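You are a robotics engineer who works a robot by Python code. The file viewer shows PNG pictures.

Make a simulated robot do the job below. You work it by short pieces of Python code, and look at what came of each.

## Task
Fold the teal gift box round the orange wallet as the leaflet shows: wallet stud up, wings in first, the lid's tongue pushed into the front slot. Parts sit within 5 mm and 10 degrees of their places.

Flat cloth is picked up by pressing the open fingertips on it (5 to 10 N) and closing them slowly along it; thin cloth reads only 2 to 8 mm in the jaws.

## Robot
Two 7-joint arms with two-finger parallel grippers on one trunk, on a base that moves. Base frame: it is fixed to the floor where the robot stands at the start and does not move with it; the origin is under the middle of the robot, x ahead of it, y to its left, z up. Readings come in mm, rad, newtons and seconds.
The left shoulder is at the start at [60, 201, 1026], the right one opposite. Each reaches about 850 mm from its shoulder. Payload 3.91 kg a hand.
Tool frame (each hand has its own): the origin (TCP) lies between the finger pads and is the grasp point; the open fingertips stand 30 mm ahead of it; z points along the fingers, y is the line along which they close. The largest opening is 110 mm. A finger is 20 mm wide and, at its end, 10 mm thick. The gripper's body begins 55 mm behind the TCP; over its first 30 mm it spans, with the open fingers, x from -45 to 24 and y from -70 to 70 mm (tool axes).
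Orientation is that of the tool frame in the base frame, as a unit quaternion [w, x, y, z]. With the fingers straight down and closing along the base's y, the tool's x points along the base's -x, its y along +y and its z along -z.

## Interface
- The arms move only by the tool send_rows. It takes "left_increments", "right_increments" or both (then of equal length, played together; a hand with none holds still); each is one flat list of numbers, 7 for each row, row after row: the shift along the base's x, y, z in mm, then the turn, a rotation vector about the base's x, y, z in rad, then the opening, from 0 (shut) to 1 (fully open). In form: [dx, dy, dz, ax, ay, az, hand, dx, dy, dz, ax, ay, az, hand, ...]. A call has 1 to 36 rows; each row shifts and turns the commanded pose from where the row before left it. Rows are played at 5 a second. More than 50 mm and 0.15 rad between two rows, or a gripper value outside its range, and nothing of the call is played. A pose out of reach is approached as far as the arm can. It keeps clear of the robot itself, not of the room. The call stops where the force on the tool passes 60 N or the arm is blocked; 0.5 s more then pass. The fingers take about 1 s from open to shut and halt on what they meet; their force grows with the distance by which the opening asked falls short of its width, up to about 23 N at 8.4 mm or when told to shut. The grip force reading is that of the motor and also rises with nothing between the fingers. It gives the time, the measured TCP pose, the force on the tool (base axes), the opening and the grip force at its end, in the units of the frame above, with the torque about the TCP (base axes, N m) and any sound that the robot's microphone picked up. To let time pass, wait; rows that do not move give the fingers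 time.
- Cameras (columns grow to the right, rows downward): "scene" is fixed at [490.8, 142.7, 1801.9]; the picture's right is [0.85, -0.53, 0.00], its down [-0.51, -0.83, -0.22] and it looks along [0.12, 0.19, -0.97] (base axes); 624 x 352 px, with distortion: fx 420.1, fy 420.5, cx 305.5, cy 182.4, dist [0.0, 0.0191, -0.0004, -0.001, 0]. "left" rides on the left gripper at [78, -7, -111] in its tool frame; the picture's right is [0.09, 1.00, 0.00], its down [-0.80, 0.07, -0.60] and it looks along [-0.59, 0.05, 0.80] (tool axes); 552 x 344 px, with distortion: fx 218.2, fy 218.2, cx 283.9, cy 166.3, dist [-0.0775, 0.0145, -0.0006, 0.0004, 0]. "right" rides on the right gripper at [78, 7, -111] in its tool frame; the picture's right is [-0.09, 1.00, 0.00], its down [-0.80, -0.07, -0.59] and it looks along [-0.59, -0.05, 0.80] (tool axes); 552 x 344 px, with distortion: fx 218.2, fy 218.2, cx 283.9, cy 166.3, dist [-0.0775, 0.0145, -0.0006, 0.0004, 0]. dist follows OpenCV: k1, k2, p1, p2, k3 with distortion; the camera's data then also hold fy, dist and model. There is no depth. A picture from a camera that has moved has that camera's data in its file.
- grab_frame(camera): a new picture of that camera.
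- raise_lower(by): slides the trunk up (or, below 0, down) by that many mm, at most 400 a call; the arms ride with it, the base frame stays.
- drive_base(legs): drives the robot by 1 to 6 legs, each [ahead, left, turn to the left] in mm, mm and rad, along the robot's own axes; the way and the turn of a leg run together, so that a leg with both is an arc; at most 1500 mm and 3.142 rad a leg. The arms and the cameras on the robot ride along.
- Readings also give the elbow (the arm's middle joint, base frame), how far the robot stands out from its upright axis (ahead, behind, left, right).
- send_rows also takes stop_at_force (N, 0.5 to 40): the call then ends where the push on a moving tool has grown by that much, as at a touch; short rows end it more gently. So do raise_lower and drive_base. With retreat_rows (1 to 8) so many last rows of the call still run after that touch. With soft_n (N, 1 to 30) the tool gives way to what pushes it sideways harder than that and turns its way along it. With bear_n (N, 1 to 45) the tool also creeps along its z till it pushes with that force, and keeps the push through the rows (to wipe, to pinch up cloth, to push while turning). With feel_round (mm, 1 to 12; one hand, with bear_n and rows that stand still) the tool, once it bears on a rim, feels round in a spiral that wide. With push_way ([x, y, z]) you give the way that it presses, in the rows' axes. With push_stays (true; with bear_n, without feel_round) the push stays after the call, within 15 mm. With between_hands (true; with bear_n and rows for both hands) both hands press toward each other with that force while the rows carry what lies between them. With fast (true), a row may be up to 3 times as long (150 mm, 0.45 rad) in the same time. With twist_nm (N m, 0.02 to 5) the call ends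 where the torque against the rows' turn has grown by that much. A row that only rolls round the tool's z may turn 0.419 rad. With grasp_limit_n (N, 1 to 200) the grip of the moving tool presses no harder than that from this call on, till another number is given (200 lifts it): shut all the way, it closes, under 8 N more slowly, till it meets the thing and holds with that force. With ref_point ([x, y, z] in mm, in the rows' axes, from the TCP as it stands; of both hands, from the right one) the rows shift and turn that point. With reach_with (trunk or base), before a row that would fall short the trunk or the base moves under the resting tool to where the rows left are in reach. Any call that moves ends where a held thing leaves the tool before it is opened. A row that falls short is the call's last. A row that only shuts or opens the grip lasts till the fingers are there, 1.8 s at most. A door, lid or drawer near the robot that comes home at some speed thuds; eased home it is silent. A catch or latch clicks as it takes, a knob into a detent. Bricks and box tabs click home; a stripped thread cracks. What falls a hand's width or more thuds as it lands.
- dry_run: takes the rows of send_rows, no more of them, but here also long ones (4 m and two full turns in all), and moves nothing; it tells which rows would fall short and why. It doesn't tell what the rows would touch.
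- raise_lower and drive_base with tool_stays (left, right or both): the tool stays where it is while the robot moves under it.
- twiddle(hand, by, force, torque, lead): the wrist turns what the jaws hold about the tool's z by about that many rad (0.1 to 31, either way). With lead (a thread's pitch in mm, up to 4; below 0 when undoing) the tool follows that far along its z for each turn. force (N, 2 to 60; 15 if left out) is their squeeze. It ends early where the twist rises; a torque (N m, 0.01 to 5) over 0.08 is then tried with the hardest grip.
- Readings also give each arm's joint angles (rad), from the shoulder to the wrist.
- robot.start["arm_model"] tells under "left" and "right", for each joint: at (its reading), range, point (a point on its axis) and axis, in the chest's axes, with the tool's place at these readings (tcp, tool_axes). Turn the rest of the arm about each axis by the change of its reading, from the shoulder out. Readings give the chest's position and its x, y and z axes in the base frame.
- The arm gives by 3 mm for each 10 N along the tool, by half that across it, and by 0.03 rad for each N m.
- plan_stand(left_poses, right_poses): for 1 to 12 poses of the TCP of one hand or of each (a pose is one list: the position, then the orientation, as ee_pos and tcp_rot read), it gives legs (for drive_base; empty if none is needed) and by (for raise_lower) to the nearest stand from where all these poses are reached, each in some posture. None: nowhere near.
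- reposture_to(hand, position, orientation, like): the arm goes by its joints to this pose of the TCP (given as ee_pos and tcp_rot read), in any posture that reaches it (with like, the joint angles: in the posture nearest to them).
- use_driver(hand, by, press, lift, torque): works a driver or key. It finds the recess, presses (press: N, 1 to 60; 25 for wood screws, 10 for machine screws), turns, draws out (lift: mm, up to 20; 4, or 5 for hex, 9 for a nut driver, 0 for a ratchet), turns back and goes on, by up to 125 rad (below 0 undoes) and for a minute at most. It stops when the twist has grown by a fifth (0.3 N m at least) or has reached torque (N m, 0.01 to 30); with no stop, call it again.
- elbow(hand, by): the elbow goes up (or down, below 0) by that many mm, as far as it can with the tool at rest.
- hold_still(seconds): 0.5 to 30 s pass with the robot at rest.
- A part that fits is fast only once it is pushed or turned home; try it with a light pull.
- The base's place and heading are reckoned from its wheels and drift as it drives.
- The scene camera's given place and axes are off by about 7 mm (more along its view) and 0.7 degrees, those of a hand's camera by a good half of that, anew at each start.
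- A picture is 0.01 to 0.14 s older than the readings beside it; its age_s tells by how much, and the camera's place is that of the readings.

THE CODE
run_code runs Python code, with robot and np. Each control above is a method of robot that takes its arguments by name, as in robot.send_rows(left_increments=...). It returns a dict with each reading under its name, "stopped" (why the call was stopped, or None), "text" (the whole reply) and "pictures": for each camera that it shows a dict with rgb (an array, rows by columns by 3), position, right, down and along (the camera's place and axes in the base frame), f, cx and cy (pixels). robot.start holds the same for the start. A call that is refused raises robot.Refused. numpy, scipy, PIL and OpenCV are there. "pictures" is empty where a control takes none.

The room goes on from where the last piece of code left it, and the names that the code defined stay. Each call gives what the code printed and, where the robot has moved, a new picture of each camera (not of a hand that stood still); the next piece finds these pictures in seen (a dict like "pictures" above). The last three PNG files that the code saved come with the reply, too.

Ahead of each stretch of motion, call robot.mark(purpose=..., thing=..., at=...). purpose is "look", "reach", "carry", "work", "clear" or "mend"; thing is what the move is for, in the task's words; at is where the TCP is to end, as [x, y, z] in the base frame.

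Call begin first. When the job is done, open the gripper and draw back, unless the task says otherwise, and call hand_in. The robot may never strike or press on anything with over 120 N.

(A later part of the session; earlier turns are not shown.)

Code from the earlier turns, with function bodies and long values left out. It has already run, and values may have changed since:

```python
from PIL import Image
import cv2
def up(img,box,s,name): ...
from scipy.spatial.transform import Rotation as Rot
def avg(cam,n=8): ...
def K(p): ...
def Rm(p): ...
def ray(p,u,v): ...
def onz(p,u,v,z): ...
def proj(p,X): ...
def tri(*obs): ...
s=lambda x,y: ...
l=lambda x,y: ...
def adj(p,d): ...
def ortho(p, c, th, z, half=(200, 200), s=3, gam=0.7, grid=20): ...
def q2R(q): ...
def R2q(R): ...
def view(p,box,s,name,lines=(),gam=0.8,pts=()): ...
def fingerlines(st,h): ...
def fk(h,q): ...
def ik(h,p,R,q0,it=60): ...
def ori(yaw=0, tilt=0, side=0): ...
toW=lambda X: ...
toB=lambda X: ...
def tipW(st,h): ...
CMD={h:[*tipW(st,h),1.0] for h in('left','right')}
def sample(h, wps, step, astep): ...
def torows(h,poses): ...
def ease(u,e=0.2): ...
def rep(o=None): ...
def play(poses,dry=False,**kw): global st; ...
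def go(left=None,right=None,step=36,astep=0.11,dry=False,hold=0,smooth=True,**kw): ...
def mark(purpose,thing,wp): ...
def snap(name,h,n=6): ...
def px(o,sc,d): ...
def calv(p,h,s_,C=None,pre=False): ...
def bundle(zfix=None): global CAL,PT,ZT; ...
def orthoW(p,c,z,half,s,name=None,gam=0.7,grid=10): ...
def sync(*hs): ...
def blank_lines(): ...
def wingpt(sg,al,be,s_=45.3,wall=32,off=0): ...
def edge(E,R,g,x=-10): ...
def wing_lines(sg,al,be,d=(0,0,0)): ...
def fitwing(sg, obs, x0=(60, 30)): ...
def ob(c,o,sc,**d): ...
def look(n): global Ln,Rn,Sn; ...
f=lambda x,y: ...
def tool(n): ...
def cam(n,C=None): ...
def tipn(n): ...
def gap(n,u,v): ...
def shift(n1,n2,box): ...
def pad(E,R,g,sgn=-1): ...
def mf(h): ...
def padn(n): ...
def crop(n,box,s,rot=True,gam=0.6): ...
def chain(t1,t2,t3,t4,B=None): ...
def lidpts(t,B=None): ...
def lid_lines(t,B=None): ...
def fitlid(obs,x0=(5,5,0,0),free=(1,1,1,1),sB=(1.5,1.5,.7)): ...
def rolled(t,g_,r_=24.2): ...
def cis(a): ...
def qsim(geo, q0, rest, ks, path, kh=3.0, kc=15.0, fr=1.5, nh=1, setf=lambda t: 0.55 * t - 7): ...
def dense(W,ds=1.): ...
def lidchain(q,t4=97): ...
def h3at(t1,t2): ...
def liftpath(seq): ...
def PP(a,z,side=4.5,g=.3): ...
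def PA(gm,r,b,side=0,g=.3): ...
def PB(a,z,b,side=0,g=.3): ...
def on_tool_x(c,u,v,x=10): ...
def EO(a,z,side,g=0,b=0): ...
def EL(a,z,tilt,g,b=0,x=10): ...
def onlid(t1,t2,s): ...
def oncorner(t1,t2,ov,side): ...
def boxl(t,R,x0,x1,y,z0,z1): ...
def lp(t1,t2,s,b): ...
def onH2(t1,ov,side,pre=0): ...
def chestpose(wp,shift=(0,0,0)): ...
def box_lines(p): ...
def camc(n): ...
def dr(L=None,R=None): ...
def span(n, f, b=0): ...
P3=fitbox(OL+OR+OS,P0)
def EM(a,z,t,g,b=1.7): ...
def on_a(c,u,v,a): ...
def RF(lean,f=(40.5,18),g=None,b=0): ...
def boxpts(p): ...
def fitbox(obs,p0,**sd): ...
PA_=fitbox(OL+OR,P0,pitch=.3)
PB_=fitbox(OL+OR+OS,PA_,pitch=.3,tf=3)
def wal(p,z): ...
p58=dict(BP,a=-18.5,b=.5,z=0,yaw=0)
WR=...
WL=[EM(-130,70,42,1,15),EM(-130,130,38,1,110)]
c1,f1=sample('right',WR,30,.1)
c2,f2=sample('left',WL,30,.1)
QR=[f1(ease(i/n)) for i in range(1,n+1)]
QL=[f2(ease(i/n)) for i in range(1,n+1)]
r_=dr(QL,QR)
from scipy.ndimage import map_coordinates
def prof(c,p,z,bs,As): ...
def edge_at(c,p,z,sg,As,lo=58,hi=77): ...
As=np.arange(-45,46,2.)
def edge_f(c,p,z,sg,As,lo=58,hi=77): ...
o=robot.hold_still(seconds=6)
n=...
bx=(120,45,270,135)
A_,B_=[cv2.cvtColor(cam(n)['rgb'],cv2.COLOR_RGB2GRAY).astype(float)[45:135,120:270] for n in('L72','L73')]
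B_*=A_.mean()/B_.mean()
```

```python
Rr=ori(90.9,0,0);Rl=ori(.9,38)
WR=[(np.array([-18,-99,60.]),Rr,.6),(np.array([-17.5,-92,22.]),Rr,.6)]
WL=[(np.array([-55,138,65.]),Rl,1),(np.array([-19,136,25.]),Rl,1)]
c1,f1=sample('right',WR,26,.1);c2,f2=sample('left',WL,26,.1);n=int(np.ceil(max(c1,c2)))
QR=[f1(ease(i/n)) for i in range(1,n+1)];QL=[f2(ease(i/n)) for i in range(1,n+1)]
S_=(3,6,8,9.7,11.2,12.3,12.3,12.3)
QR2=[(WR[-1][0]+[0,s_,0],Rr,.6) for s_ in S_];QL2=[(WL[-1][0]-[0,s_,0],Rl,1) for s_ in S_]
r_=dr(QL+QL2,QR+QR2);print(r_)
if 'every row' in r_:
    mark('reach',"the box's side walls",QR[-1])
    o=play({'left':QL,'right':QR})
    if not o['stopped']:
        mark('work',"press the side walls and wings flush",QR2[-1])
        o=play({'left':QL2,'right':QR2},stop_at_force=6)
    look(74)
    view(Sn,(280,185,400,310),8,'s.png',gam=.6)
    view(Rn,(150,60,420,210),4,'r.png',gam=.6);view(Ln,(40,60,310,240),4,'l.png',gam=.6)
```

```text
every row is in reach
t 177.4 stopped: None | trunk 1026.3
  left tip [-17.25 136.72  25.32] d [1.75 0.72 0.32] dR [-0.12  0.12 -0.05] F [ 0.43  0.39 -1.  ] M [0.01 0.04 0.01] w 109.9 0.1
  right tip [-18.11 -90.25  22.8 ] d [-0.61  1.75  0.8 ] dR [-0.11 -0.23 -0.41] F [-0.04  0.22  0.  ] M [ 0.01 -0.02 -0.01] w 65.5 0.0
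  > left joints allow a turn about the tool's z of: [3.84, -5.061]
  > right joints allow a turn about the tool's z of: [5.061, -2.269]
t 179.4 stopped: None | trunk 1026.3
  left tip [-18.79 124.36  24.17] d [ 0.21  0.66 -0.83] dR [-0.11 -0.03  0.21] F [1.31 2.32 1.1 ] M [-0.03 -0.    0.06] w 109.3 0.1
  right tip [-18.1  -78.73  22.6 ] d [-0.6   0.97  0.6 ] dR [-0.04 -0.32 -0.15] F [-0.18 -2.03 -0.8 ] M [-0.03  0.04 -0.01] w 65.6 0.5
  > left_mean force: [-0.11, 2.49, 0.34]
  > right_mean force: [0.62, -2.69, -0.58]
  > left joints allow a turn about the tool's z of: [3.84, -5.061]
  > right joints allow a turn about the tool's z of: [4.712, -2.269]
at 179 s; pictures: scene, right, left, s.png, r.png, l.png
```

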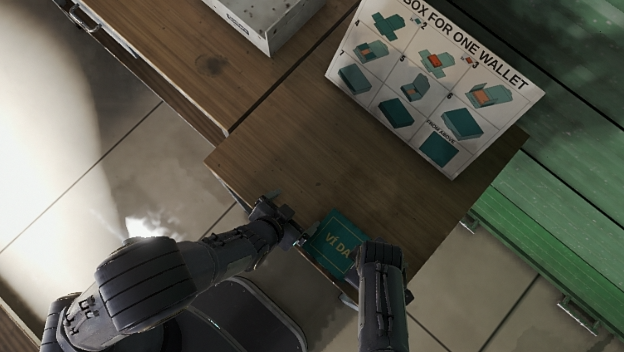

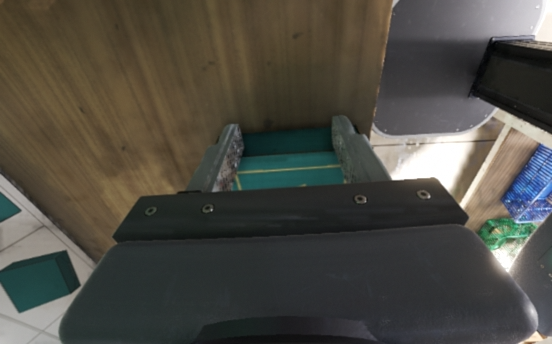

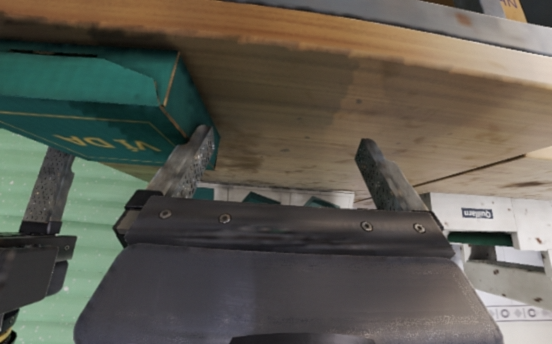

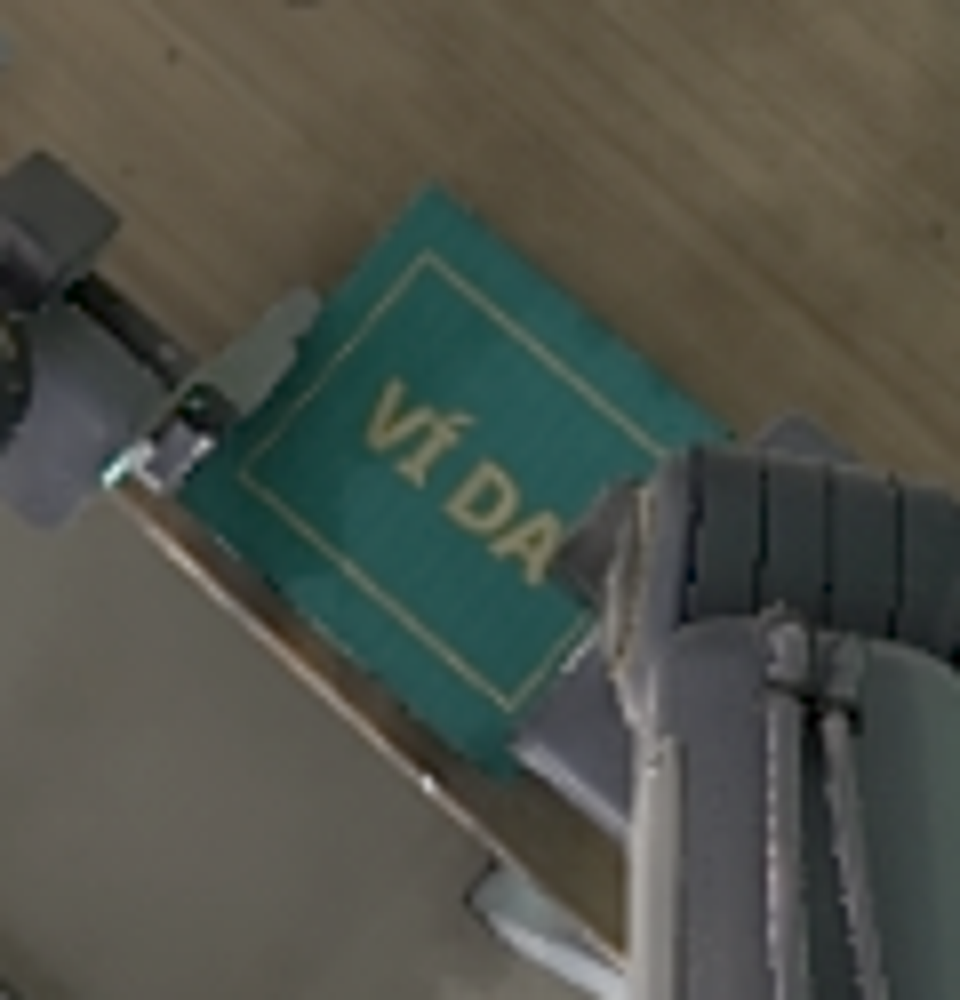

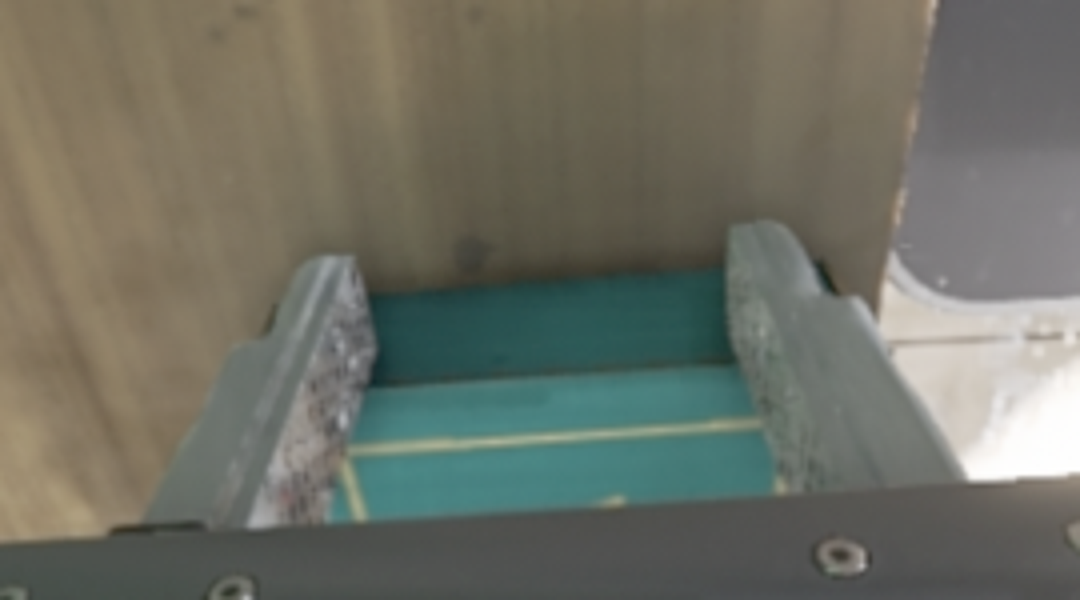

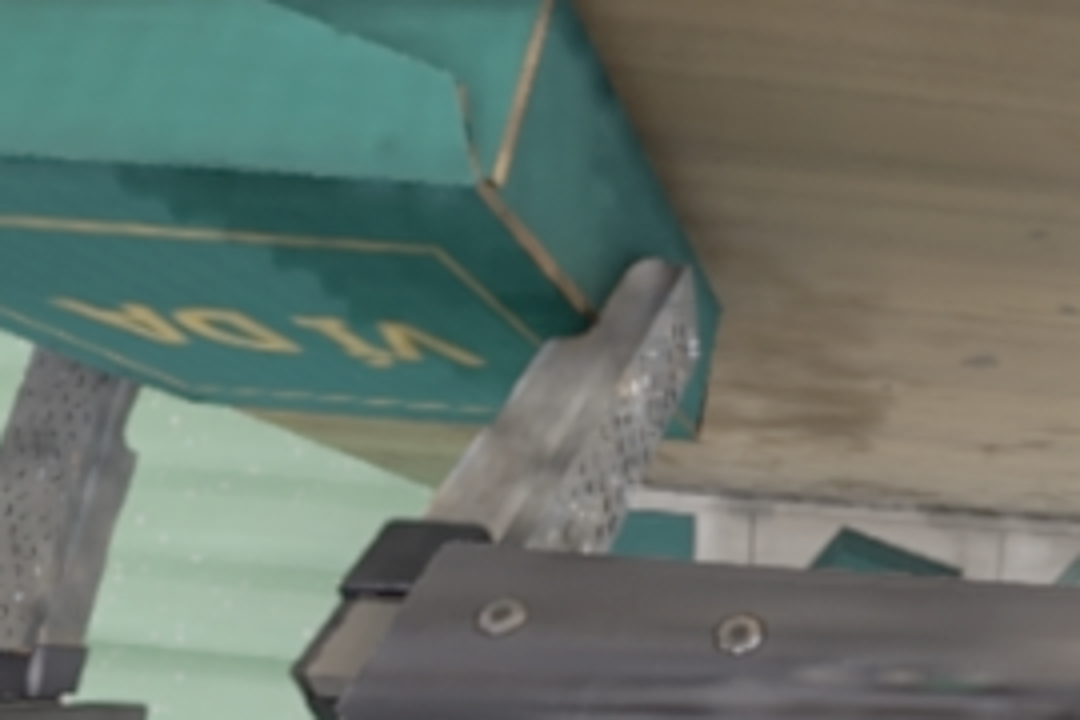

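```python
pr,pl=CMD['right'][0].copy(),CMD['left'][0].copy()
S_=[(2.5,0,.6),(8,0,.6),(17,6,.65),(28,26,.8),(39,52,.95),(48,80,1),(54,103,1),(56,114,1)]
QR=[(pr+[0,-s_,z_],Rr,g_) for s_,z_,g_ in S_];QL=[(pl+[-z_*.6,s_*.7,z_],Rl,1) for s_,z_,g_ in S_]
r_=dr(QL,QR);print(r_)
if 'every row' in r_:
    mark('clear','the teal gift box',QR[-1])
    o=play({'left':QL,'right':QR});look(75)
    o=robot.hold_still(seconds=3);st=o;look(76)
    for n in('S73','S75','S76'):print(n,edge_f(cam(n),PB_,33,1,As),edge_f(cam(n),PB_,33,-1,As))
    view(Sn,(280,185,400,310),8,'s.png',gam=.6,lines=box_lines(PB_)[:1])
    view(Rn,(150,60,420,210),4,'r.png',gam=.6);view(Ln,(20,0,250,130),4.6,'l.png',gam=.6)
```

```text
every row is in reach
t 181.6 stopped: None | trunk 1026.4
  left tip [-85.34 163.39 139.85] d [2.06 0.49 0.85] dR [-0.17  0.02  0.05] F [-0.58  0.17  1.3 ] M [-0.02 -0.02 -0.01] w 109.7 0.0
  right tip [ -17.36 -133.53  136.6 ] d [0.14 2.17 0.6 ] dR [ 0.28 -0.37  0.01] F [ 0.36 -0.21  0.8 ] M [-0.   -0.01 -0.01] w 109.6 0.1
  > left joints allow a turn about the tool's z of: [4.887, -4.189]
  > right joints allow a turn about the tool's z of: [5.236, -2.094]
S73 68.5 68.2
S75 63.4 65.1
S76 63.3 65.1
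at 185 s; pictures: scene, right, left, s.png, r.png, l.png
```

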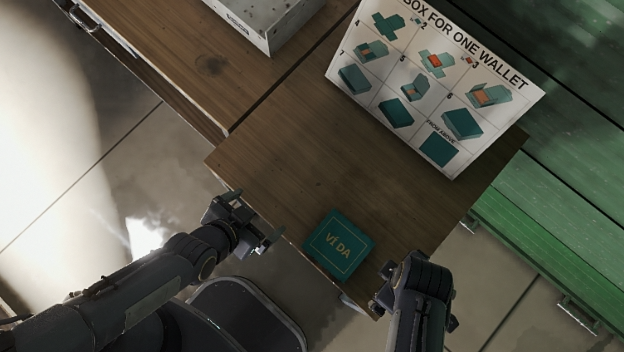

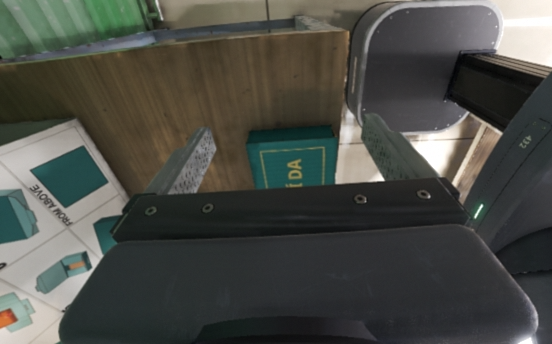

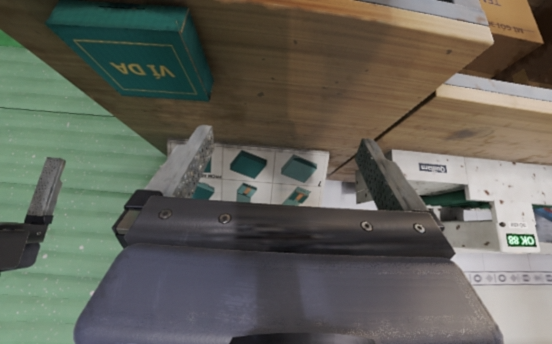

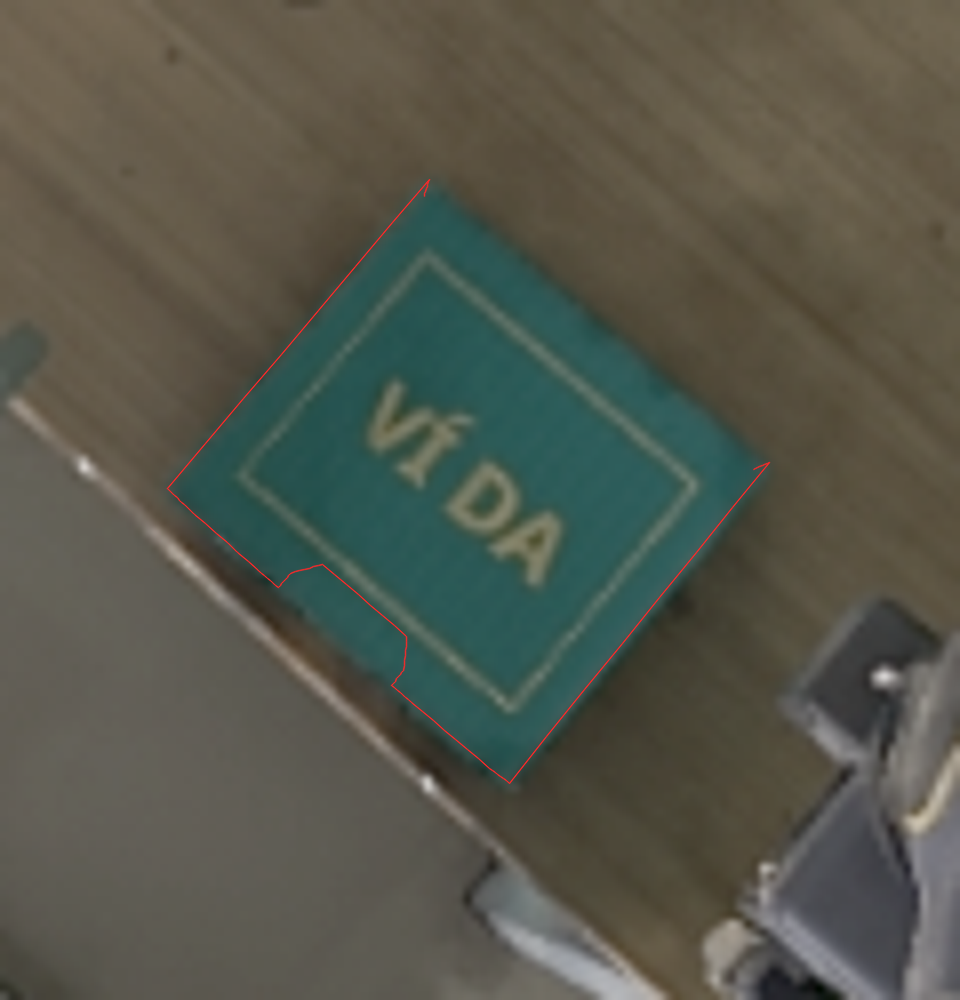

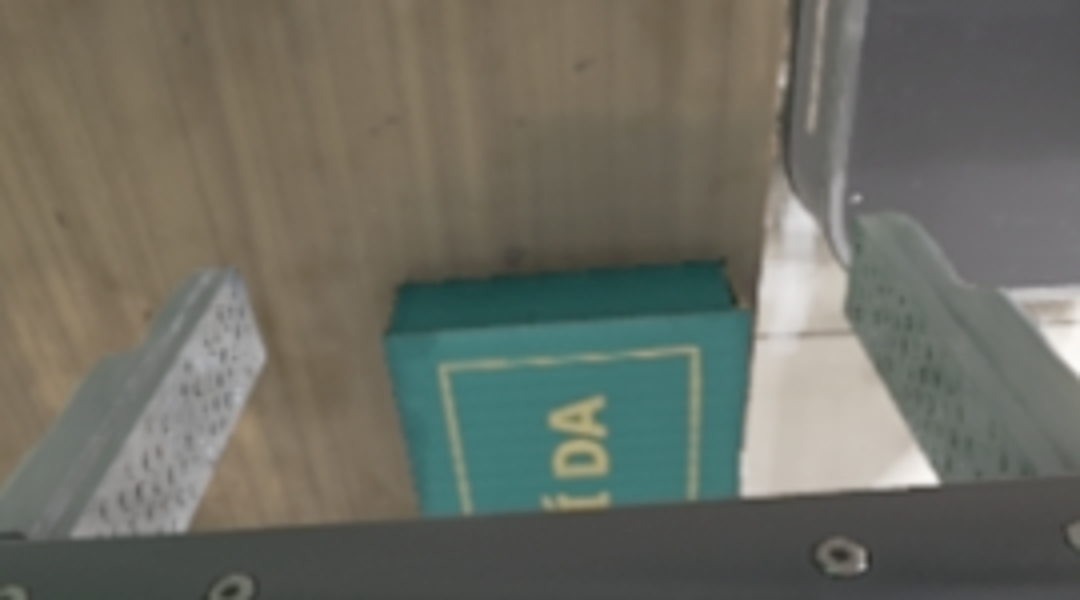

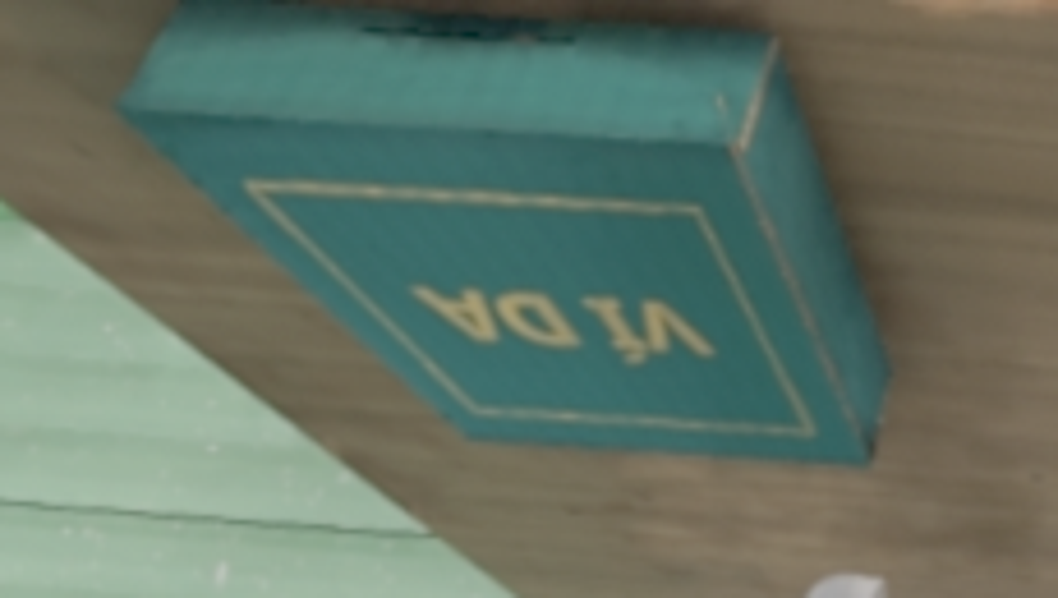

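Request:
hand_in()

```text
Handed in.
```

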